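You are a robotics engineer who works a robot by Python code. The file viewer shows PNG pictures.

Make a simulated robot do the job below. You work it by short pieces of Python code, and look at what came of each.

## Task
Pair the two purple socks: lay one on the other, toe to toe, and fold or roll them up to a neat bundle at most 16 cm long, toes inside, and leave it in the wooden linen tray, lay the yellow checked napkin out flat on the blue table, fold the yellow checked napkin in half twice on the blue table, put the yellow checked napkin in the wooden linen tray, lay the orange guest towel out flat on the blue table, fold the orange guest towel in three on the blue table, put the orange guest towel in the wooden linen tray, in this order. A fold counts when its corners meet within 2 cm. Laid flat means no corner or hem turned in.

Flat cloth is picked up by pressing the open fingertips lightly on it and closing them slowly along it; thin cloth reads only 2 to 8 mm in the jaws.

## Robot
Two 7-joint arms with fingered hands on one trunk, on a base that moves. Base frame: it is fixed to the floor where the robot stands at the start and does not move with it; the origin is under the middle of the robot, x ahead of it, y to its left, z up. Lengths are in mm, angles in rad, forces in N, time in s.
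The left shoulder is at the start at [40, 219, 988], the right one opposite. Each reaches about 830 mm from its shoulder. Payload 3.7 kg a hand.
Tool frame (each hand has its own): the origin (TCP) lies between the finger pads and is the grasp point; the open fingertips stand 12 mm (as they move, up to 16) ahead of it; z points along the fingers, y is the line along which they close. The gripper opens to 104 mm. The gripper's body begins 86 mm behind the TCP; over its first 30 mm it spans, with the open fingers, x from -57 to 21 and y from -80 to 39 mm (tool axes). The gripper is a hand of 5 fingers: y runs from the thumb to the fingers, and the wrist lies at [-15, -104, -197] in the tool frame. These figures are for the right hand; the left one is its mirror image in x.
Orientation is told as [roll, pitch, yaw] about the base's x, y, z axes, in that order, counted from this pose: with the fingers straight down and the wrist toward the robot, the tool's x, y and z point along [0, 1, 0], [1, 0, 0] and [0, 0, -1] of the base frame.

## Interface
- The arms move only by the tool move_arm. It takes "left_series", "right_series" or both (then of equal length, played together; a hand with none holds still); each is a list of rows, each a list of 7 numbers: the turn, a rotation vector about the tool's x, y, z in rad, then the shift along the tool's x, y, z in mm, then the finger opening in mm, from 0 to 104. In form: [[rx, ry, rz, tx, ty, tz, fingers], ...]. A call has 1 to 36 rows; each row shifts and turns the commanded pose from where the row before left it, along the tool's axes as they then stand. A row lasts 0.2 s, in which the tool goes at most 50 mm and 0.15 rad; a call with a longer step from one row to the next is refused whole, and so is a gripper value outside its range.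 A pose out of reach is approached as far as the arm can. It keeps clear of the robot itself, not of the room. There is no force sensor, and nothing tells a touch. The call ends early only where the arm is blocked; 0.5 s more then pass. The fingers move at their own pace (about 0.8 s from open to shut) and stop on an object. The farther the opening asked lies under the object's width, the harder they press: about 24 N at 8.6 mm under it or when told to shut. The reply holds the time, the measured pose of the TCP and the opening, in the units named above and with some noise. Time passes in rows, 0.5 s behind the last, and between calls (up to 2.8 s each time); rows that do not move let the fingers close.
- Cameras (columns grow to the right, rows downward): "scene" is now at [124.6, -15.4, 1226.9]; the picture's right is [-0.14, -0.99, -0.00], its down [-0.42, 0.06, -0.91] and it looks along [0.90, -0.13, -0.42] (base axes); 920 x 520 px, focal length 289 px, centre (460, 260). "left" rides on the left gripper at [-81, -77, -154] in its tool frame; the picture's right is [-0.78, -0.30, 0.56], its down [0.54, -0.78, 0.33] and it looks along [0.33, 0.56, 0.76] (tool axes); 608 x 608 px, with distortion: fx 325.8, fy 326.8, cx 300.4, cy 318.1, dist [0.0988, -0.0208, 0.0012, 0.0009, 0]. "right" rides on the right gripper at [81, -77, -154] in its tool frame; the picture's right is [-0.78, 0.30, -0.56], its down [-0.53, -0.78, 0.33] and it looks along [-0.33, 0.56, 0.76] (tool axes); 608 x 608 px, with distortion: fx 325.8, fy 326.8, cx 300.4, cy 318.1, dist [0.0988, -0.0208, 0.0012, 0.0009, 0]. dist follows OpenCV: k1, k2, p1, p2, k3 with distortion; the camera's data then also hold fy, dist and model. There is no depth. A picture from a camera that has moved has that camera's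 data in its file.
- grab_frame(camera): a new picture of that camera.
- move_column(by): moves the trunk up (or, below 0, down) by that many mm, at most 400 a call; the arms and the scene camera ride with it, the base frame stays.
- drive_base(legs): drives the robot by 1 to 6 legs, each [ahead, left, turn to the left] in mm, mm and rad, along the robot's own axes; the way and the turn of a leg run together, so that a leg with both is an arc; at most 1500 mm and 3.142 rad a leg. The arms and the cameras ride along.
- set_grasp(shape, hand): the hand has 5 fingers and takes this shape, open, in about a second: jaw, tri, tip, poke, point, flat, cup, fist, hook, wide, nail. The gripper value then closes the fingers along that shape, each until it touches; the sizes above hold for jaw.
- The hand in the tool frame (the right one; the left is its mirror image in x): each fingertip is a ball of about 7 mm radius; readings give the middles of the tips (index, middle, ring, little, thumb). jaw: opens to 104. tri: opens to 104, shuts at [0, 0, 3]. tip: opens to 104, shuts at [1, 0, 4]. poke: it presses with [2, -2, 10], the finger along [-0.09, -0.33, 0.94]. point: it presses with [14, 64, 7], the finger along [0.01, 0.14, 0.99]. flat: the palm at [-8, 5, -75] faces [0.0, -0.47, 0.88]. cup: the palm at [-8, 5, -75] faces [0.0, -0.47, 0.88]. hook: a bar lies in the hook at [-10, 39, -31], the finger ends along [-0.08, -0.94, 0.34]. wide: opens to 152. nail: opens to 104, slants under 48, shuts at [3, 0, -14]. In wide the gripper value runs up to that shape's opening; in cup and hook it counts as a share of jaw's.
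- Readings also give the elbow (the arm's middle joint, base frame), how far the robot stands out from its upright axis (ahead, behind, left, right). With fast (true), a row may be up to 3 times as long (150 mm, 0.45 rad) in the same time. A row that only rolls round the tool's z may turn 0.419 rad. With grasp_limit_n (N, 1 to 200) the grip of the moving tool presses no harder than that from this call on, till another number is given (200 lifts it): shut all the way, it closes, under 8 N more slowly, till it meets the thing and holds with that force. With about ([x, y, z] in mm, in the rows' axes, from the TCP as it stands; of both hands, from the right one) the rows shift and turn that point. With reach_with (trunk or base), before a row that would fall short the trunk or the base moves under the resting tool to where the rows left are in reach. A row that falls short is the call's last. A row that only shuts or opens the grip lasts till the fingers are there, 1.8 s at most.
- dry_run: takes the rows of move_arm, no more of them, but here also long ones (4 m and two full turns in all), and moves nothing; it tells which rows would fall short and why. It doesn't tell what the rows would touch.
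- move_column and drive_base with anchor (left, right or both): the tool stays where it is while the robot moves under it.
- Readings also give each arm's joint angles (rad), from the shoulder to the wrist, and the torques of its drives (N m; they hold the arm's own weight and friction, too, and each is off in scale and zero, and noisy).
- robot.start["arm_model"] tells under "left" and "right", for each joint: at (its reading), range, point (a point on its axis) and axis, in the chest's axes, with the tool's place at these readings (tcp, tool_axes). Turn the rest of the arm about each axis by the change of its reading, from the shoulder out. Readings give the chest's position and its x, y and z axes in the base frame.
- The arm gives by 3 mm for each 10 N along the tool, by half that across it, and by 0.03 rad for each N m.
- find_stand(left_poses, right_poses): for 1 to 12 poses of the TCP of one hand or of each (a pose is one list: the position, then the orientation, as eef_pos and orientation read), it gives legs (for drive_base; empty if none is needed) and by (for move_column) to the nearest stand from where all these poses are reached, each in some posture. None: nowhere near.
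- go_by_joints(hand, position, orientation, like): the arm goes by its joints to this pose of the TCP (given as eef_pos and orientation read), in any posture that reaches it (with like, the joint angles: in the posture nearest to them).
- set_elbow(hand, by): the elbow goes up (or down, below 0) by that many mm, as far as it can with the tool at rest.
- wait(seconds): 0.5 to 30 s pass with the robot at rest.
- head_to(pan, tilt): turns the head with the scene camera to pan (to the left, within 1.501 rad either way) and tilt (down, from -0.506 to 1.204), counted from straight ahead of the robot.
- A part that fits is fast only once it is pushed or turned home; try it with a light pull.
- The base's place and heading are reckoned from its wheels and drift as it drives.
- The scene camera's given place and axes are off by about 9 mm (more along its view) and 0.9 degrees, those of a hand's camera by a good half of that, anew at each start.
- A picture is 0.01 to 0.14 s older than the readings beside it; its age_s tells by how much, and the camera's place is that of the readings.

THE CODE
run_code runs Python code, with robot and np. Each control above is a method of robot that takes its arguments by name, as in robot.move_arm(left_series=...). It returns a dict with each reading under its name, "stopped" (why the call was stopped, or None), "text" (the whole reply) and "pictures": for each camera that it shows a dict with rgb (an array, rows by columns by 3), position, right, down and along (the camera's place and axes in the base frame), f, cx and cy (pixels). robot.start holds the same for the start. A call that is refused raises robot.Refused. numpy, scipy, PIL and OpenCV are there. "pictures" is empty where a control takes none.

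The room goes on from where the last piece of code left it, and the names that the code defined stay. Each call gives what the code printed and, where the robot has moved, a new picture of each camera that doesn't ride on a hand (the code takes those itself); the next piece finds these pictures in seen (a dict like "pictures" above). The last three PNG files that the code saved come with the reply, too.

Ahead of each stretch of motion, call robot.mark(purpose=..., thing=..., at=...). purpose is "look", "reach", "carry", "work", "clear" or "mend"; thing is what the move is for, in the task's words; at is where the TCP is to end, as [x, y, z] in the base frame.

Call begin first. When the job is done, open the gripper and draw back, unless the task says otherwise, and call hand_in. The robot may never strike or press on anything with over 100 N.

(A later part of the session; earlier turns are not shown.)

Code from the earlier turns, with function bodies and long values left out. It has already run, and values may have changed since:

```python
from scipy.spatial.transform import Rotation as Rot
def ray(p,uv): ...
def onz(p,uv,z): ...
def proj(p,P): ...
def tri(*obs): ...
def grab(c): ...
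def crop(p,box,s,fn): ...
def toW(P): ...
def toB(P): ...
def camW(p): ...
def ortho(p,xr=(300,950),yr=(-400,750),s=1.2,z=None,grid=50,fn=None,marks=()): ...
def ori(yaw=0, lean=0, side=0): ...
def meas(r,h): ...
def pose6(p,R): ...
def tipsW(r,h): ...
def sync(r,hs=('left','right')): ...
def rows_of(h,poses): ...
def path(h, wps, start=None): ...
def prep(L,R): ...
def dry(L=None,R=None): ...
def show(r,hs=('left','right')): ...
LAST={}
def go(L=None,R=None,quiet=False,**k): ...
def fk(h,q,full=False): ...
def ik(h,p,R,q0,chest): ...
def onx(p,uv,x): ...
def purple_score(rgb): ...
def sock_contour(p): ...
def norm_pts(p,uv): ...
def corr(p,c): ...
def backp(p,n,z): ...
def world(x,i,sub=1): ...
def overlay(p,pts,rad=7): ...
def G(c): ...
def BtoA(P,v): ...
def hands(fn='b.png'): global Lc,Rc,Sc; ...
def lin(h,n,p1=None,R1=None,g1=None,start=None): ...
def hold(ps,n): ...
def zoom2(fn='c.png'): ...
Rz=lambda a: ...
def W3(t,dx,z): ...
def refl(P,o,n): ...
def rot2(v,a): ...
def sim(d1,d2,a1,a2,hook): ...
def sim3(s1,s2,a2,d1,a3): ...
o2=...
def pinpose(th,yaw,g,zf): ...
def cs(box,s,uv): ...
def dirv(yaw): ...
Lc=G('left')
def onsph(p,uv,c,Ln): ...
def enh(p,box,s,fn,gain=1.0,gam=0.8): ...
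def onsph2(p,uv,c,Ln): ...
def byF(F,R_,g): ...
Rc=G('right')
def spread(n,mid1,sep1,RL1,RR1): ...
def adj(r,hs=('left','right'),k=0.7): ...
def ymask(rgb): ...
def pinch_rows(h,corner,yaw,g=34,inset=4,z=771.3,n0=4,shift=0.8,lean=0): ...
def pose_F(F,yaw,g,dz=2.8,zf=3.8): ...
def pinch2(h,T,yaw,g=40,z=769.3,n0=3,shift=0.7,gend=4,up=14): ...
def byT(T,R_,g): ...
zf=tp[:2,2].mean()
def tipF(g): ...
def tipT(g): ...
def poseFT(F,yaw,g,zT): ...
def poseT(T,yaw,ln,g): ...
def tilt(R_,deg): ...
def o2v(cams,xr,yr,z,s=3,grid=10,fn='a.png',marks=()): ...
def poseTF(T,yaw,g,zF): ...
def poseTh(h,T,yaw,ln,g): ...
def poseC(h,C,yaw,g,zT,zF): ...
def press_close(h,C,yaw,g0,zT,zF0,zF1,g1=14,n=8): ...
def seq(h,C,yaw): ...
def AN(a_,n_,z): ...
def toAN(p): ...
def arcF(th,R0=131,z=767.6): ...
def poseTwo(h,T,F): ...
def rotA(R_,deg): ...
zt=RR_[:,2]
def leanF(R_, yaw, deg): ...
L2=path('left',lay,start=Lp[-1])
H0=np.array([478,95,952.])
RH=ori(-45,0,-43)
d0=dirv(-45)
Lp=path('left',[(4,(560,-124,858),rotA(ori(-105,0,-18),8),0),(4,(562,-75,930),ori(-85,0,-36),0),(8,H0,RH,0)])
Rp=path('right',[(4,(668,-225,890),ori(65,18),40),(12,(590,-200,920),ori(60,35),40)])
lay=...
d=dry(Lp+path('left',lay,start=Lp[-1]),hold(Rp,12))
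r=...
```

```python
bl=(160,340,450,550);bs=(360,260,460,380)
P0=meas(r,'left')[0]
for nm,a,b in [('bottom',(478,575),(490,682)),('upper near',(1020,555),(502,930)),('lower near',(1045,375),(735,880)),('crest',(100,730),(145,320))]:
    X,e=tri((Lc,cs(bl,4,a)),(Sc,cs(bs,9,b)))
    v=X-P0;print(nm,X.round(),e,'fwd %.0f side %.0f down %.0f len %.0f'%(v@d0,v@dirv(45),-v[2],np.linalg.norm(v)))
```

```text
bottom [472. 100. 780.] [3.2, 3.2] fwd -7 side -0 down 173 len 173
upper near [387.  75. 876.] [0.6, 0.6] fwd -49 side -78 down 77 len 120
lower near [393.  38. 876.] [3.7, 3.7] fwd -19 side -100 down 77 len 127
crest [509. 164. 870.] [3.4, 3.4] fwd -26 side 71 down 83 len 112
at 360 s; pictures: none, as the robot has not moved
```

```python
lay=[(3,H0+d0*35+[0,0,-28],leanF(RH,-45,5),0),(3,H0+d0*88+[0,0,-72],leanF(RH,-45,12),0),(3,H0+d0*145+[0,0,-120],leanF(RH,-45,20),0),(4,H0+d0*195+[0,0,-158],leanF(RH,-45,27),0)]
Lp=path('left',lay)
d=dry(Lp,None)
if 'short' not in d['text']:
    robot.mark(purpose='work',thing='yellow checked napkin',at=list(toB(Lp[-1][0])))
    r=go(Lp,None);hands()
    o2([Lc,Sc],(440,700),(-130,130),765,s=3,grid=20)
```

```text
left_series 13 max step 26.3 max turn 0.047
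every row is in reach
left fingertips at the last pose, as now bent (base frame): [[768.0, -749.0, 792.0], [776.0, -741.0, 782.0], [831.0, -718.0, 823.0], [841.0, -710.0, 819.0], [768.0, -732.0, 796.0]]
t 363.5
left at [614.5 -43.4 793.2] err [-1.4 -0.5 -0.8] rot err(mrad) [-5.8 -0.1 -5.6] w 7.4 cmd 0.0 tipz [790.8 780.7 821.4 818.6 794.4]
    q [1.189, 0.192, -1.396, 0.927, 1.861, -1.208, 0.178] tau [15.92, 0.89, 5.14, 2.07, 0.44, 0.18, 0.07]
at 364 s; pictures: scene, b.png, a.png
```

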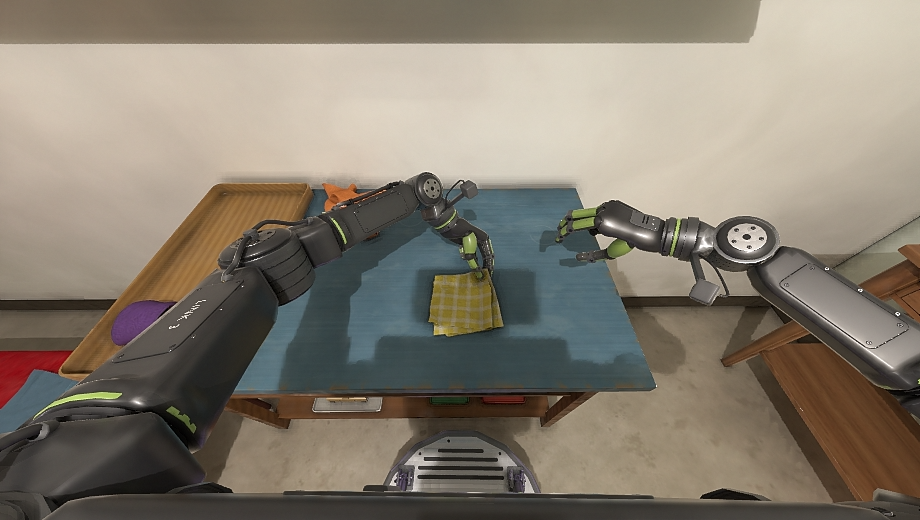

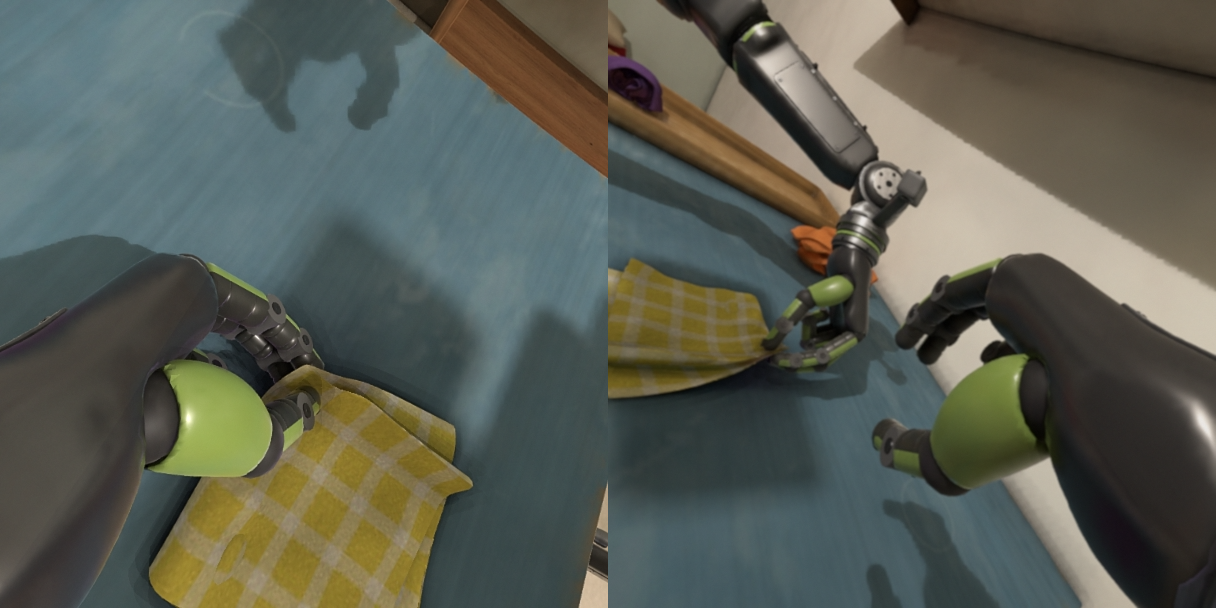

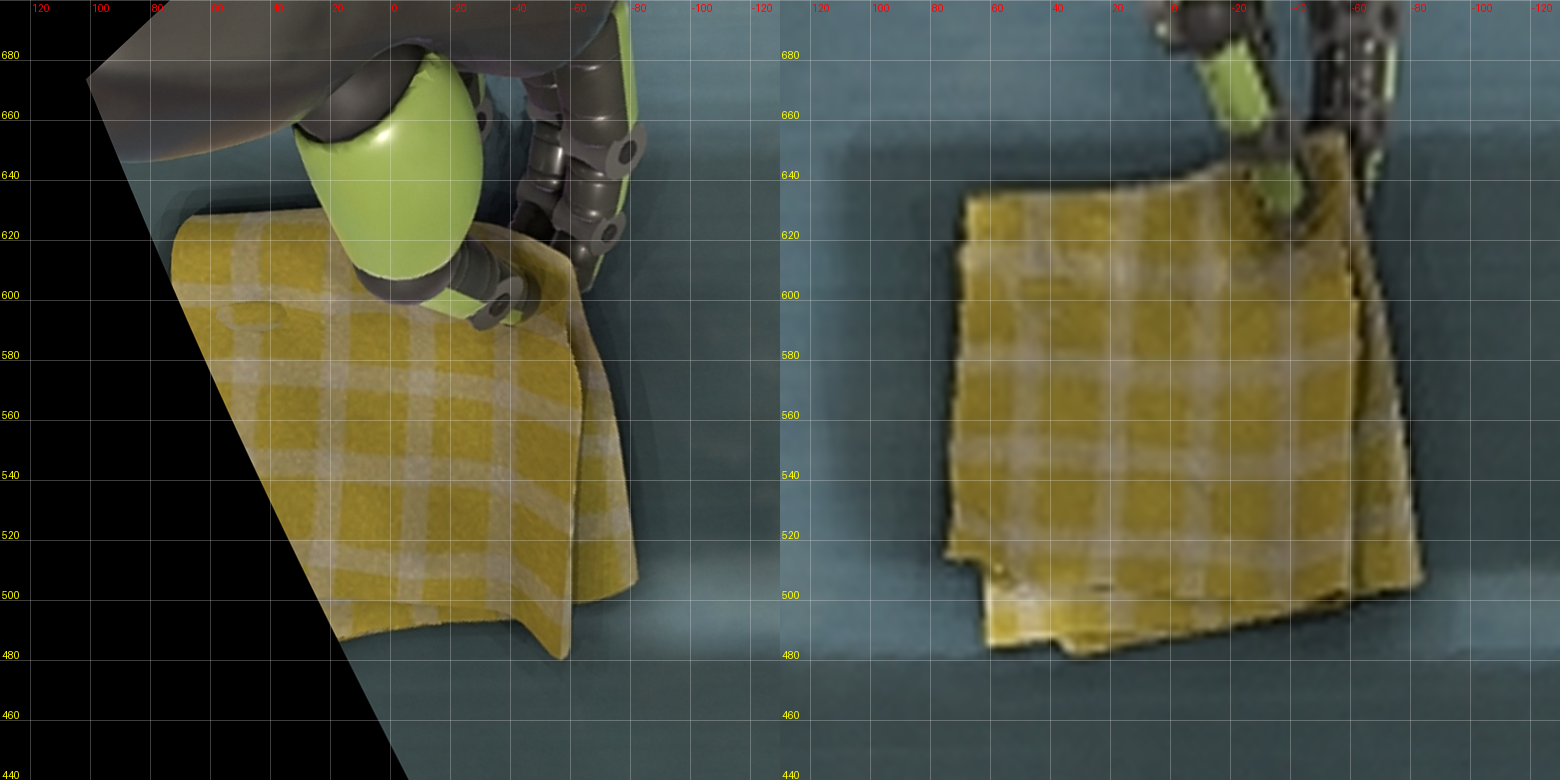

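```python
Ss=[G('scene') for _ in range(6)]
Sa=dict(Sc);Sa['rgb']=np.mean([s['rgb'].astype(np.float32) for s in Ss],0).astype(np.uint8)
enh(Sa,(420,260,515,345),12,'s.png',1.3)
enh(Rc,(0,240,200,420),6,'c.png',1.5)
enh(Lc,(130,350,490,608),4,'a.png',1.3)
```

```text
at 368 s; pictures: s.png, c.png, a.png
```

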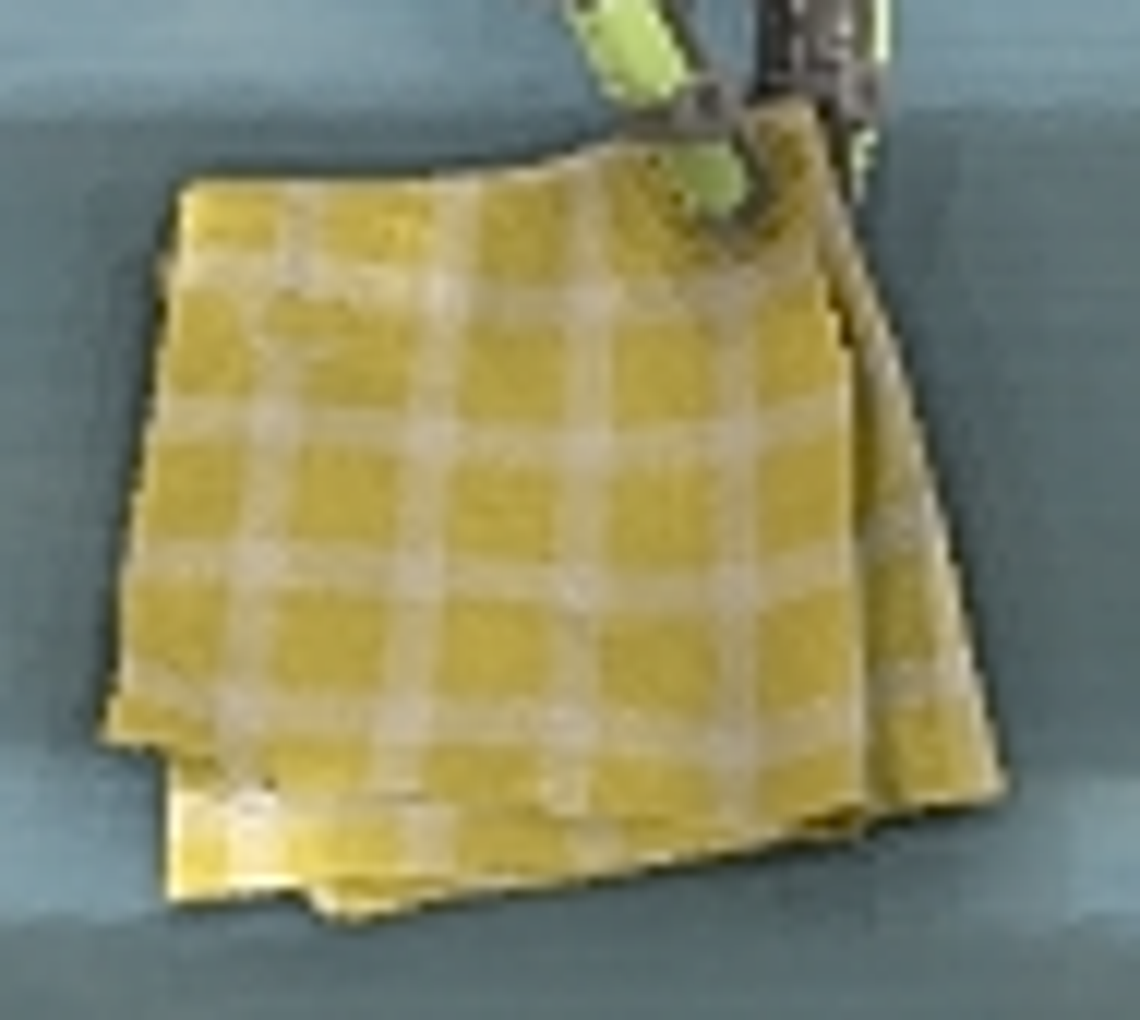

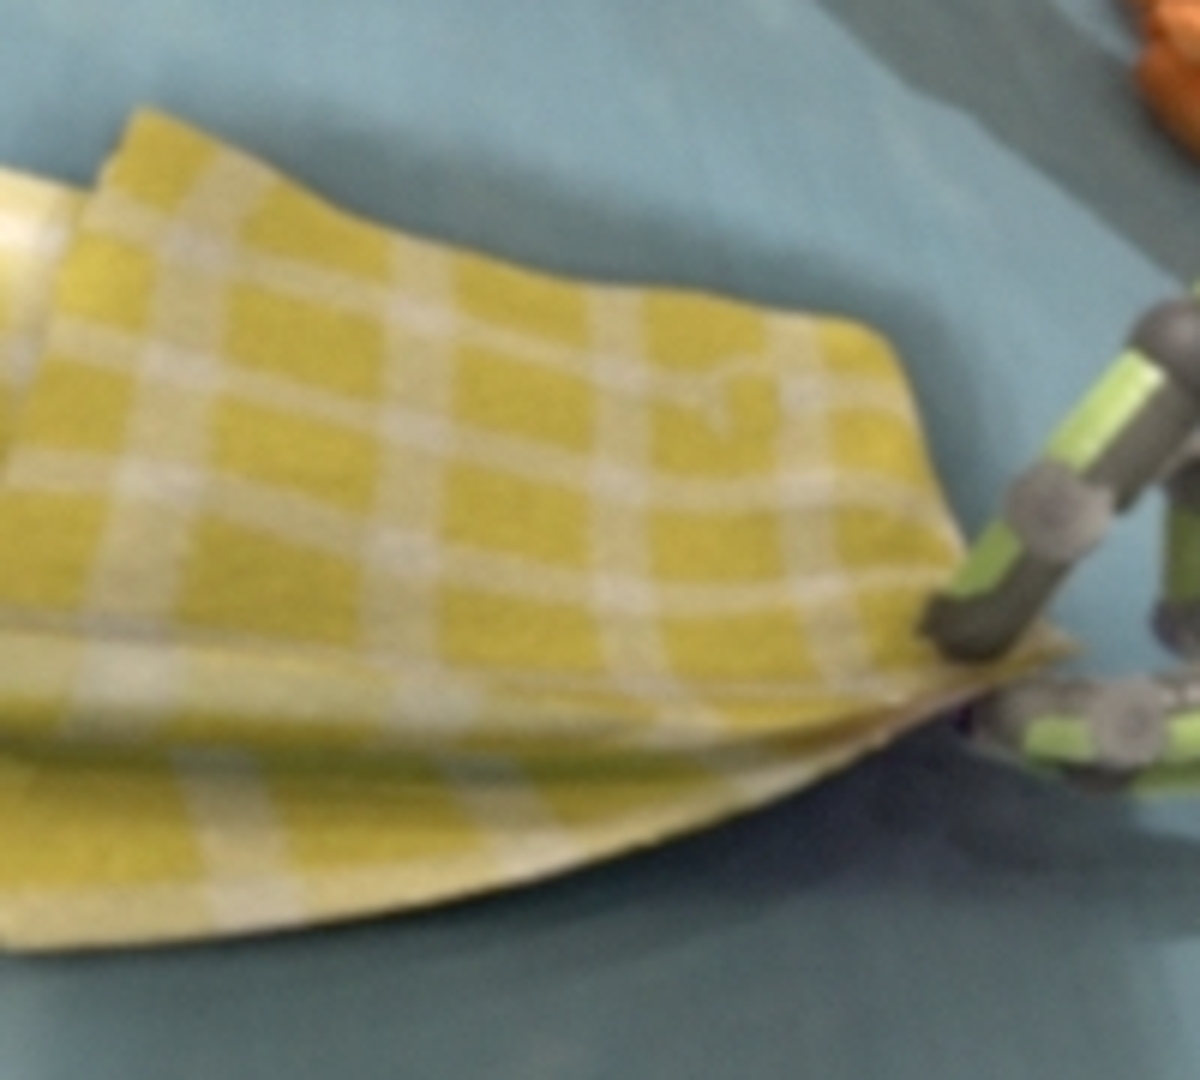

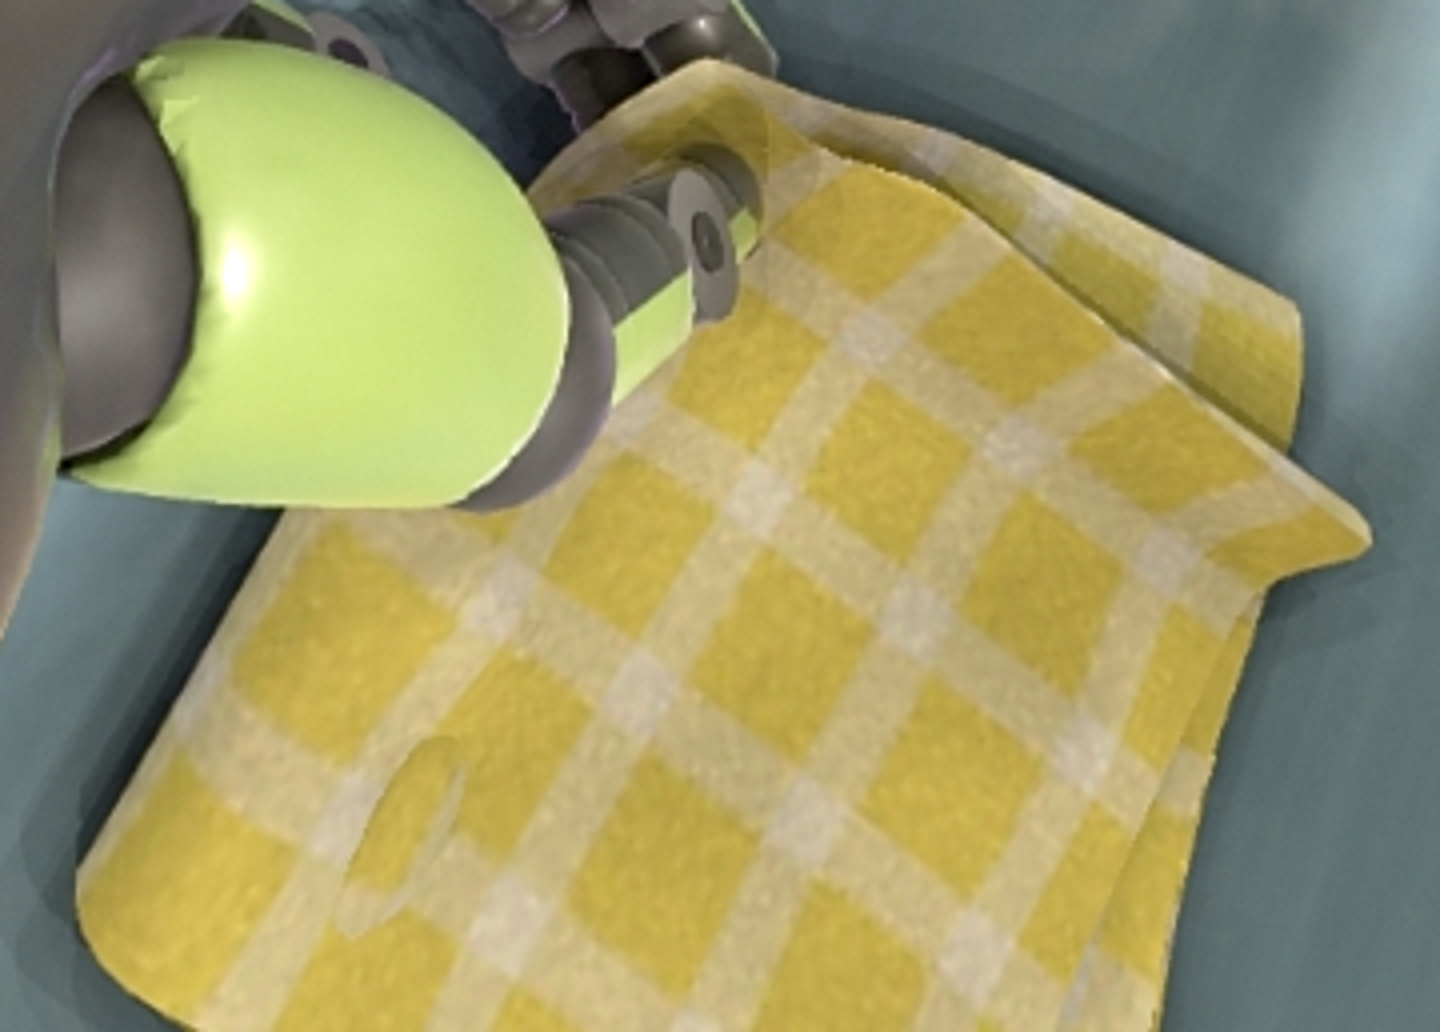

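```python
bl=(130,350,490,608);bs=(420,260,515,345);br=(0,240,200,420)
print(Lc['position'],Rc['position'])
for nm,a,b in [('upper end',(1370,540),(862,808)),('lower end',(1300,305),(1003,790)),('edge c1',(1285,470),(860,712)),('edge c2',(1150,360),(856,560)),('edge c3',(985,232),(850,410)),('s4c1',(1165,555),(735,745)),('s4c2',(1020,445),(737,595)),('s3c1',(1085,760),(570,725)),('s2c1',(975,958),(400,722)),('s2c2',(805,820),(415,578))]:
    X,e=tri((Lc,cs(bl,4,a)),(Sa,cs(bs,12,b)));print(nm,X.round(1),e)
for nm,a,b in [('LT',(145,105),(105,740)),('crest end',(870,328),(185,183)),('s1c1',(200,248),(240,715)),('s2c1',(175,368),(400,722)),('s3c1',(155,490),(570,725))]:
    X,e=tri((Rc,cs(br,6,a)),(Sa,cs(bs,12,b)));print(nm,X.round(1),e)
for nm,b in [('LB',(168,900)),('R',(345,920)),('R2',(305,895))]: print(nm,onz(Sa,cs(bs,12,b),765).round())
```

```text
[653.4 -20.3 966.8] [ 447.8 -286.4 1005. ]
upper end [493.8 -56.3 781.2] [1.9, 1.9]
lower end [505.3 -84.1 764.6] [1.0, 1.0]
edge c1 [511.  -57.1 782.6] [1.7, 1.7]
edge c2 [538.6 -58.  786. ] [1.4, 1.4]
edge c3 [569.2 -59.1 786.3] [1.0, 1.0]
s4c1 [512.3 -37.5 767.4] [0.8, 0.8]
s4c2 [541.1 -38.7 768.7] [0.9, 0.9]
s3c1 [514.3  -8.  770.7] [1.3, 1.3]
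s2c1 [516.4  21.3 767.3] [0.7, 0.7]
s2c2 [545.8  19.3 765.9] [0.7, 0.7]
LT [508.   71.3 775.9] [0.0, 0.0]
crest end [621.1  64.2 779.3] [2.1, 2.1]
s1c1 [517.5  48.9 767.2] [0.1, 0.1]
s2c1 [516.5  20.5 765.4] [0.7, 0.7]
s3c1 [514.8  -9.5 767.3] [1.0, 1.0]
LB [484.  60. 765.]
R [480.  29. 765.]
R2 [485.  36. 765.]
at 368 s; pictures: none, as the robot has not moved
```

```python
Rp=path('right',[(6,(525,-110,870),ori(78,15),36),(5,(508,-60,822),ori(85,8),36)])
d=dry(None,Rp)
if 'short' not in d['text']:
    robot.mark(purpose='reach',thing='yellow checked napkin',at=list(toB(Rp[-1][0])))
    r=go(None,Rp);hands()
    o2([Rc,Lc],(440,660),(-110,110),765,s=3.5,grid=20)
```

```text
right_series 11 max step 24.1 max turn 0.078
every row is in reach
right fingertips at the last pose, as now bent (base frame): [[667.0, -688.0, 822.0], [684.0, -696.0, 822.0], [681.0, -740.0, 876.0], [690.0, -748.0, 883.0], [653.0, -742.0, 816.0]]
t 373.4
right at [508.6 -59.7 823.8] err [0.6 0.3 1.8] rot err(mrad) [ 0.8  4.9 -1.8] w 36.8 cmd 36.0 tipz [823.  823.  876.9 882.9 816.9]
    q [0.799, 0.796, -1.038, 2.021, 1.435, -1.019, -0.511] tau [9.74, 2.65, 6.86, 2.62, 0.27, 0.63, 0.03]
at 374 s; pictures: scene, b.png, a.png
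```

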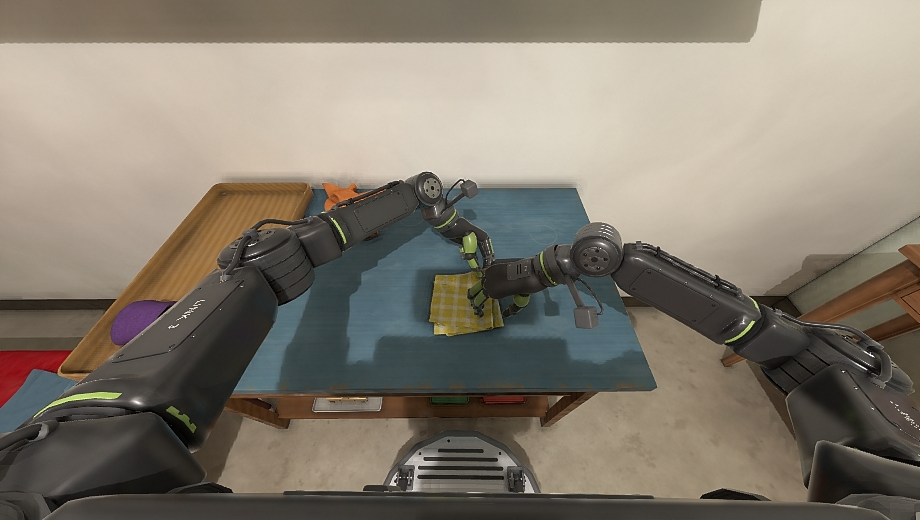

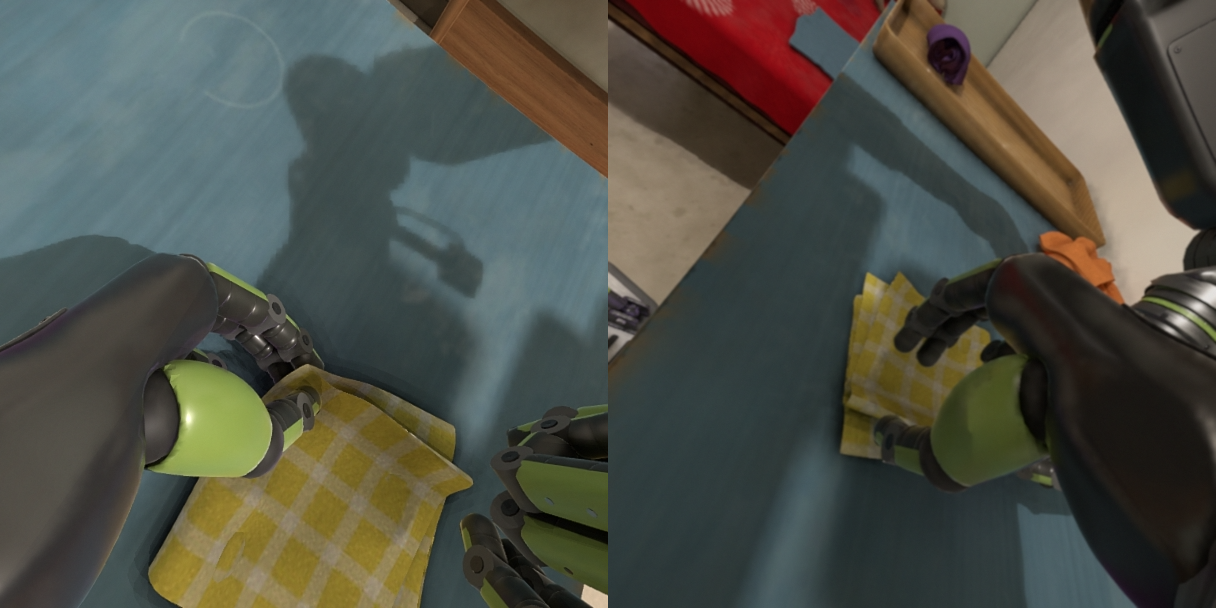

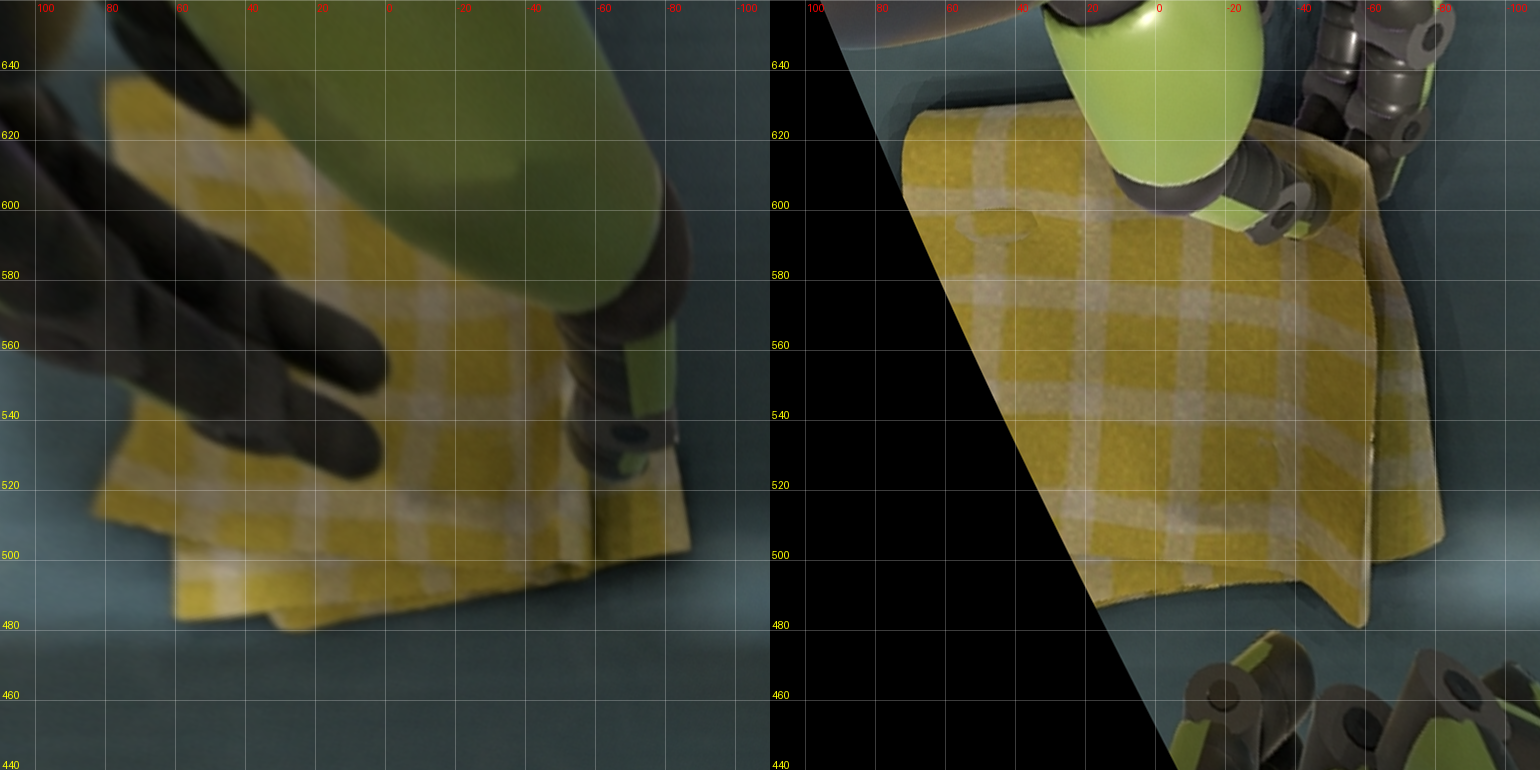

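```python
enh(Rc,(215,255,325,470),7,'a.png',1.9)
enh(Rc,(230,262,310,345),12,'c.png',1.9)
```

```text
at 374 s; pictures: a.png, c.png
```

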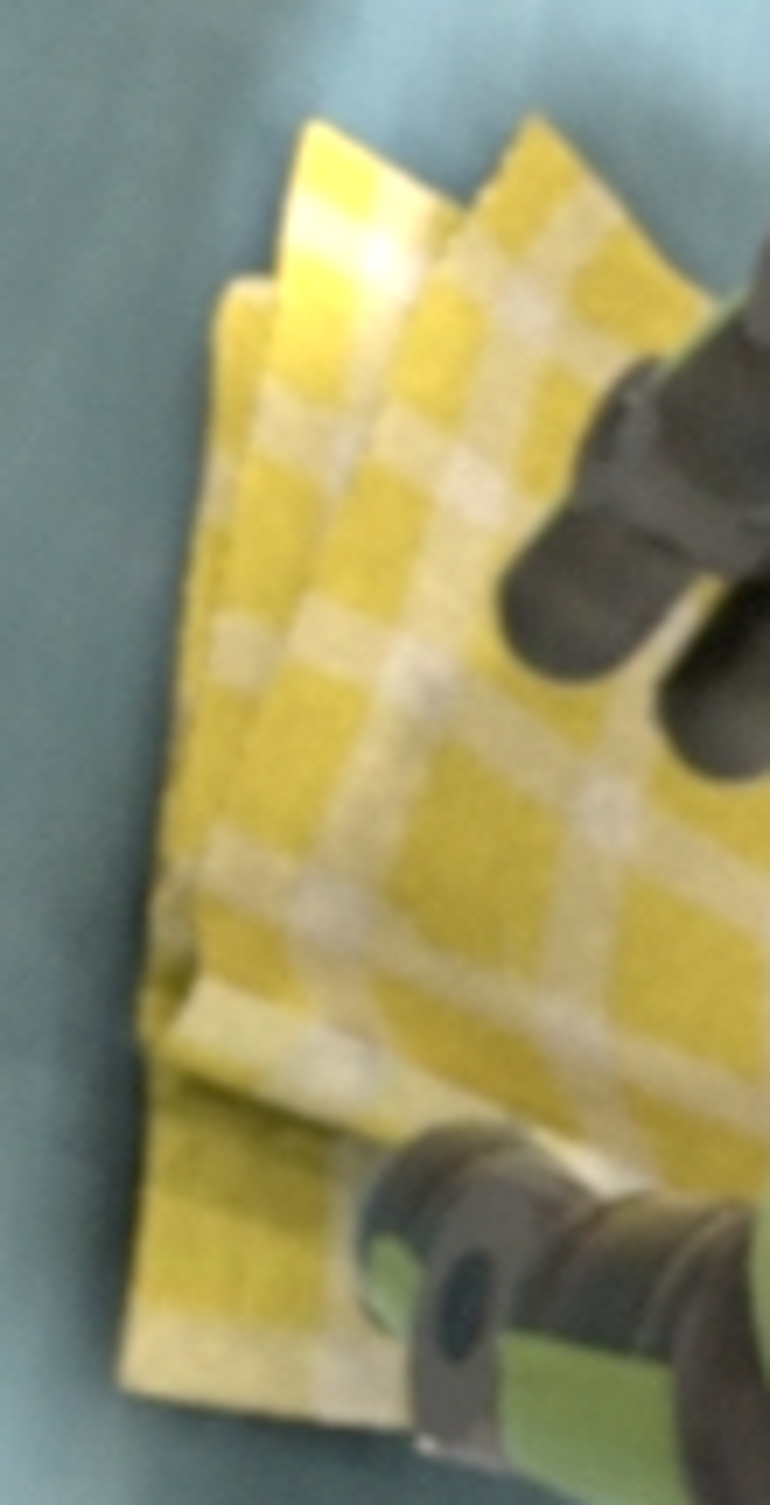

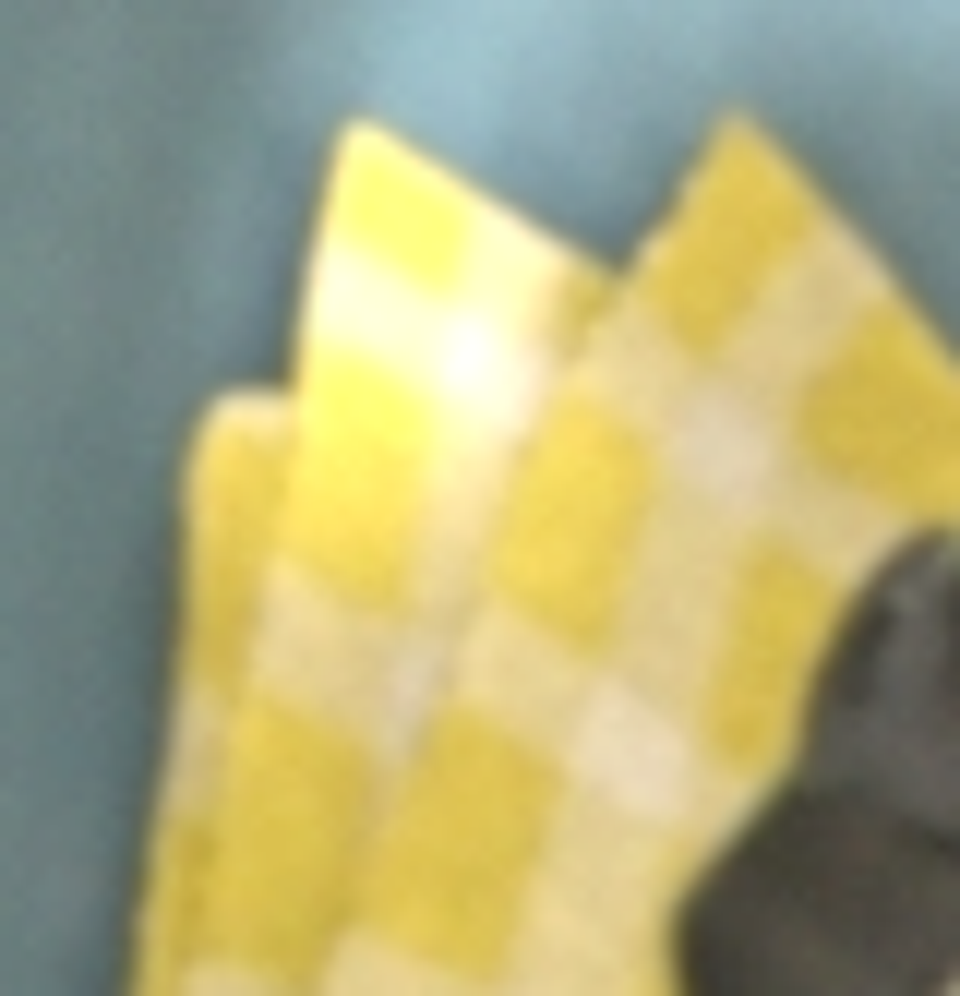

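```python
def TFpose(T,zF,g,yaw=88): return poseTF(np.array(T,float),yaw,g,zF)
Rp=path('right',[(5,)+TFpose((510,-70,775.5),779.5,28)])
for s in (0.25,0.5,0.75,1.0):
    Rp.append(TFpose((510,-70+12*s,775.5),779.5+s,28*(1-s)))
Rp=hold(Rp,2)
d=dry(None,Rp)
if 'short' not in d['text']:
    robot.mark(purpose='reach',thing='yellow checked napkin',at=list(toB(Rp[-1][0])))
    r=go(None,Rp);hands()
    print(tipsW(r,'right').round(1))
    enh(Lc,(280,350,560,608),4,'a.png',1.3);enh(Rc,(180,270,400,490),5,'c.png',1.7)
```

```text
Traceback (most recent call last):
  File "code159", line 2, in <module>
    Rp=path('right',[(5,)+TFpose((510,-70,775.5),779.5,28)])
                          ~~~~~~^^^^^^^^^^^^^^^^^^^^^^^^^^
  File "code159", line 1, in TFpose
    def TFpose(T,zF,g,yaw=88): return poseTF(np.array(T,float),yaw,g,zF)
                                      ~~~~~~^^^^^^^^^^^^^^^^^^^^^^^^^^^^
  File "code106", line 4, in poseTF
    a=tipF(g);b=tipT(g)
                ~~~~^^^
  File "code90", line 6, in tipT
    def tipT(g): return np.array([0.5,-7-g/2,np.interp(g,[0,30,58],[3.9,3.2,zt])])
                                             ~~~~~~~~~^^^^^^^^^^^^^^^^^^^^^^^^^^
ValueError: setting an array element with a sequence. The requested array has an inhomogeneous shape after 1 dimensions. The detected shape was (3,) + inhomogeneous part.
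at 374 s; pictures: none, as the robot has not moved
```

```python
print(zt,zf)
print(np.array(LAST['r']['right_fingertips']),LAST['r']['right_width'])
print(np.array(LAST['r']['left_fingertips']))
```

```text
[ 0.1  0.2 -1. ] 3.8
[[  9.2  25.5   4.4]
 [ -8.1  24.1   4.2]
 [-23.6  -6.3 -54.6]
 [-36.8  -7.8 -61. ]
 [  0.4 -26.3   3.3]] 36.8
[[ -7.8  11.2   3.3]
 [  8.   10.2   4. ]
 [ 25.6  -3.9 -64.8]
 [ 36.9  -5.4 -70.1]
 [  0.5  -5.3   1.3]]
at 374 s; pictures: none, as the robot has not moved
```

```python
def tipF(g): return np.array([0.5,7+g/2,np.interp(g,[0,30,58,104],[3.9,4.3,3.8,3.4])])
def tipT(g): return np.array([0.5,-7-g/2,np.interp(g,[0,30,58,104],[3.9,3.2,2.7,2.0])])
Rp=path('right',[(5,)+TFpose((510,-70,775.5),779.5,28)])
for s in (0.25,0.5,0.75,1.0):
    Rp.append(TFpose((510,-70+12*s,775.5),779.5+s,28*(1-s)))
Rp=hold(Rp,2)
d=dry(None,Rp)
if 'short' not in d['text']:
    robot.mark(purpose='reach',thing='yellow checked napkin',at=list(toB(Rp[-1][0])))
    r=go(None,Rp);hands()
    print(tipsW(r,'right').round(1))
    enh(Lc,(280,350,560,608),4,'a.png',1.3);enh(Rc,(180,270,400,490),5,'c.png',1.7)
```

```text
right_series 11 max step 10.7 max turn 0.124
every row is in reach
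right fingertips at the last pose, as now bent (base frame): [[670.0, -685.0, 787.0], [687.0, -691.0, 787.0], [683.0, -744.0, 831.0], [693.0, -752.0, 836.0], [661.0, -733.0, 770.0]]
t 379.6
right at [510.  -51.8 782.9] err [-0.7  1.1  1.3] rot err(mrad) [ 0.8 -1.  -2.2] w 0.0 cmd 0.0 tipz [780.4 779.8 832.3 838.1 775.1]
    q [0.604, 0.794, -0.969, 1.864, 1.702, -0.853, -0.97] tau [8.98, 2.99, 6.27, 3.8, 0.54, 0.33, 0.11]
[[499.7 -47.8 780.4]
 [518.8 -46.2 779.8]
 [533.7 -79.2 832.3]
 [546.1 -82.4 838.1]
 [509.4 -58.5 775.1]]
at 380 s; pictures: scene, b.png, a.png, c.png
```

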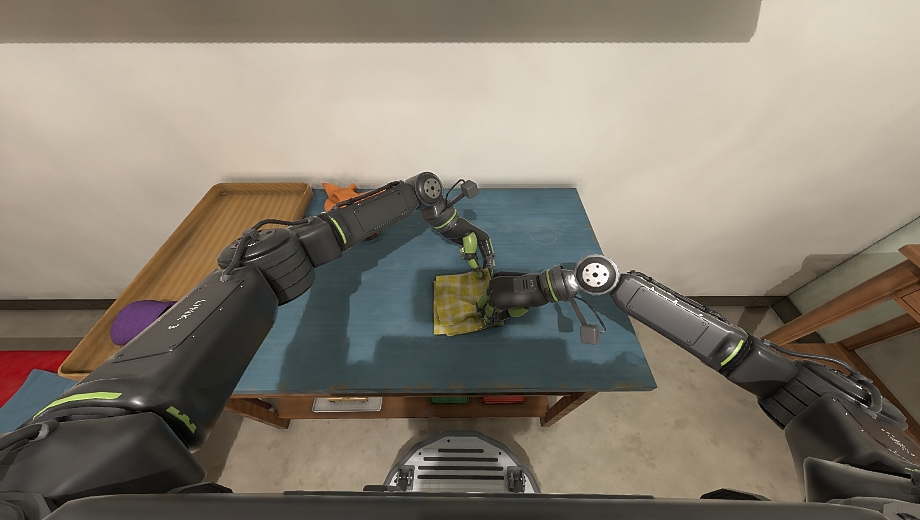

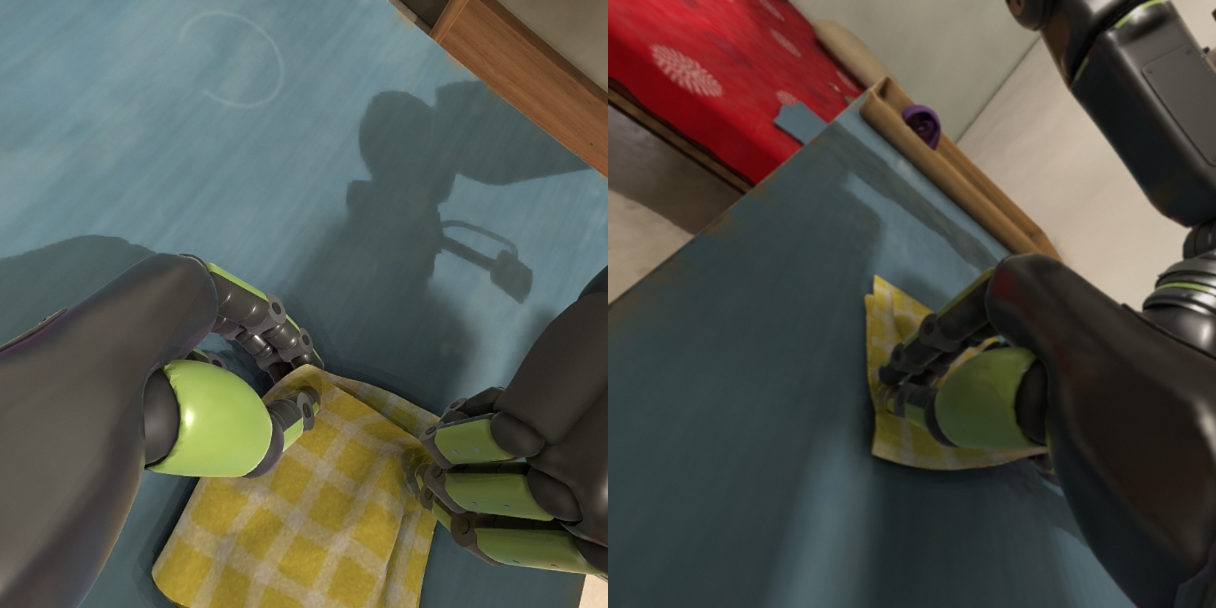

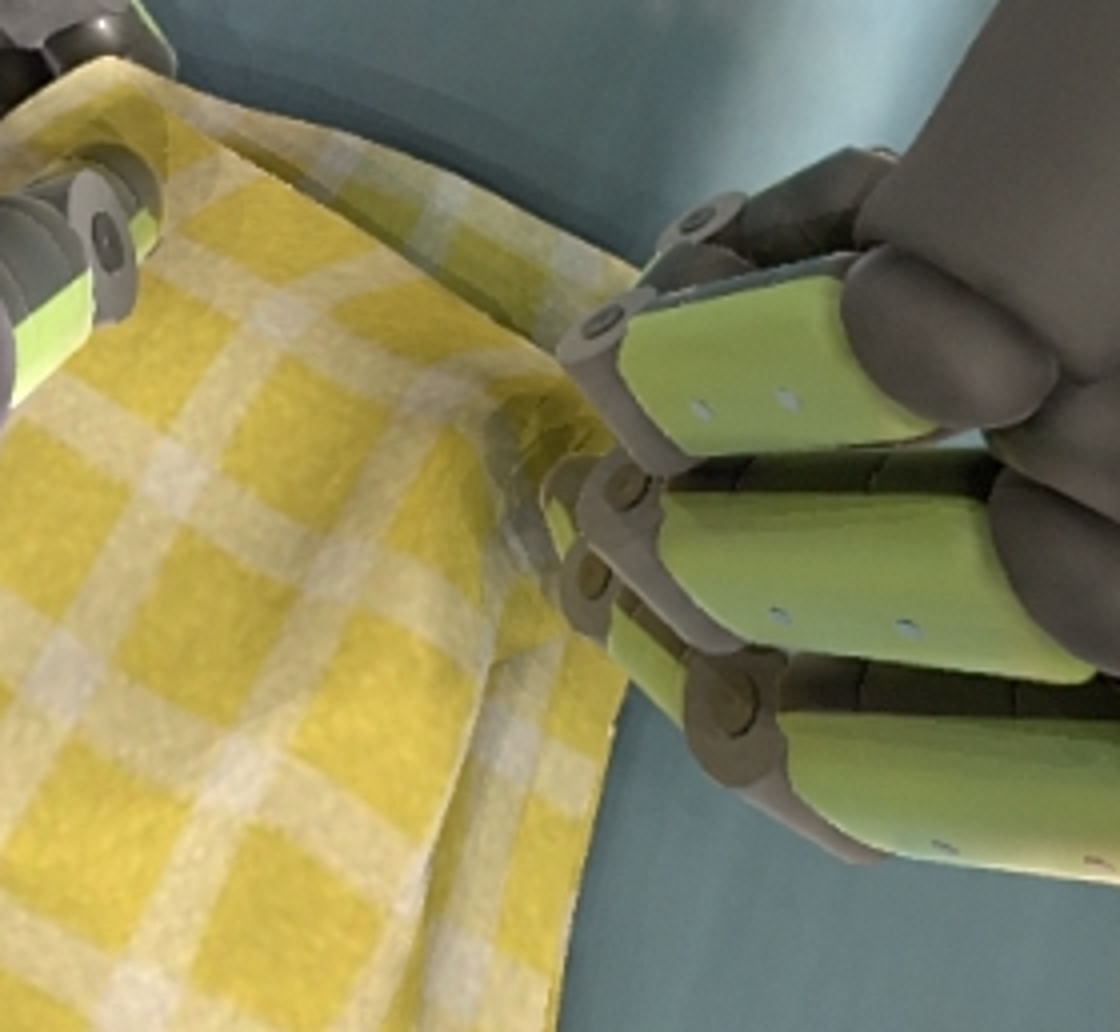

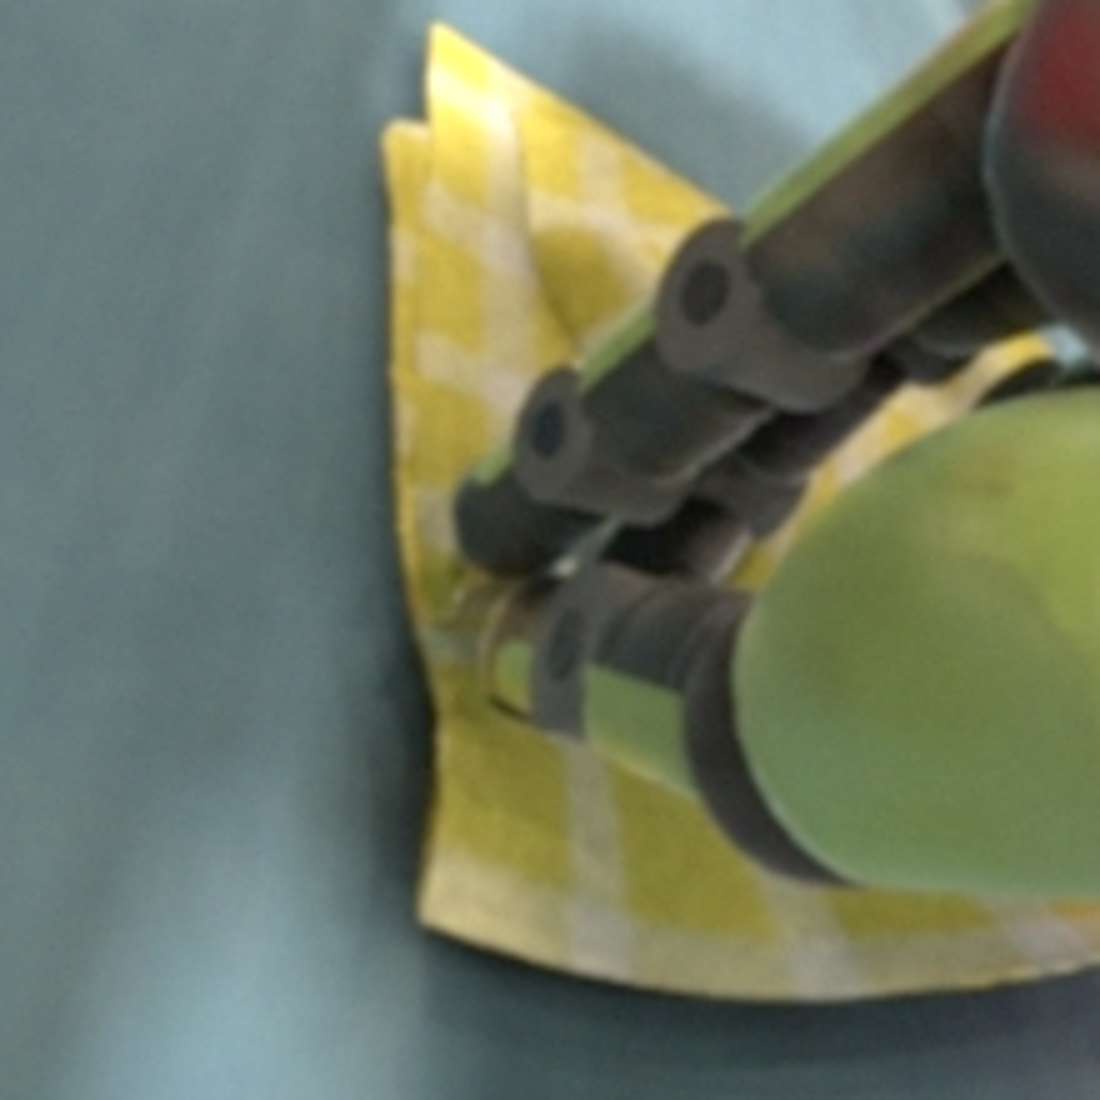

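```python
o2([Rc,Sc],(440,660),(-110,110),766,s=3.5,grid=20)
enh(Sc,(420,260,515,345),12,'s.png',1.3)
```

```text
at 380 s; pictures: a.png, s.png
```

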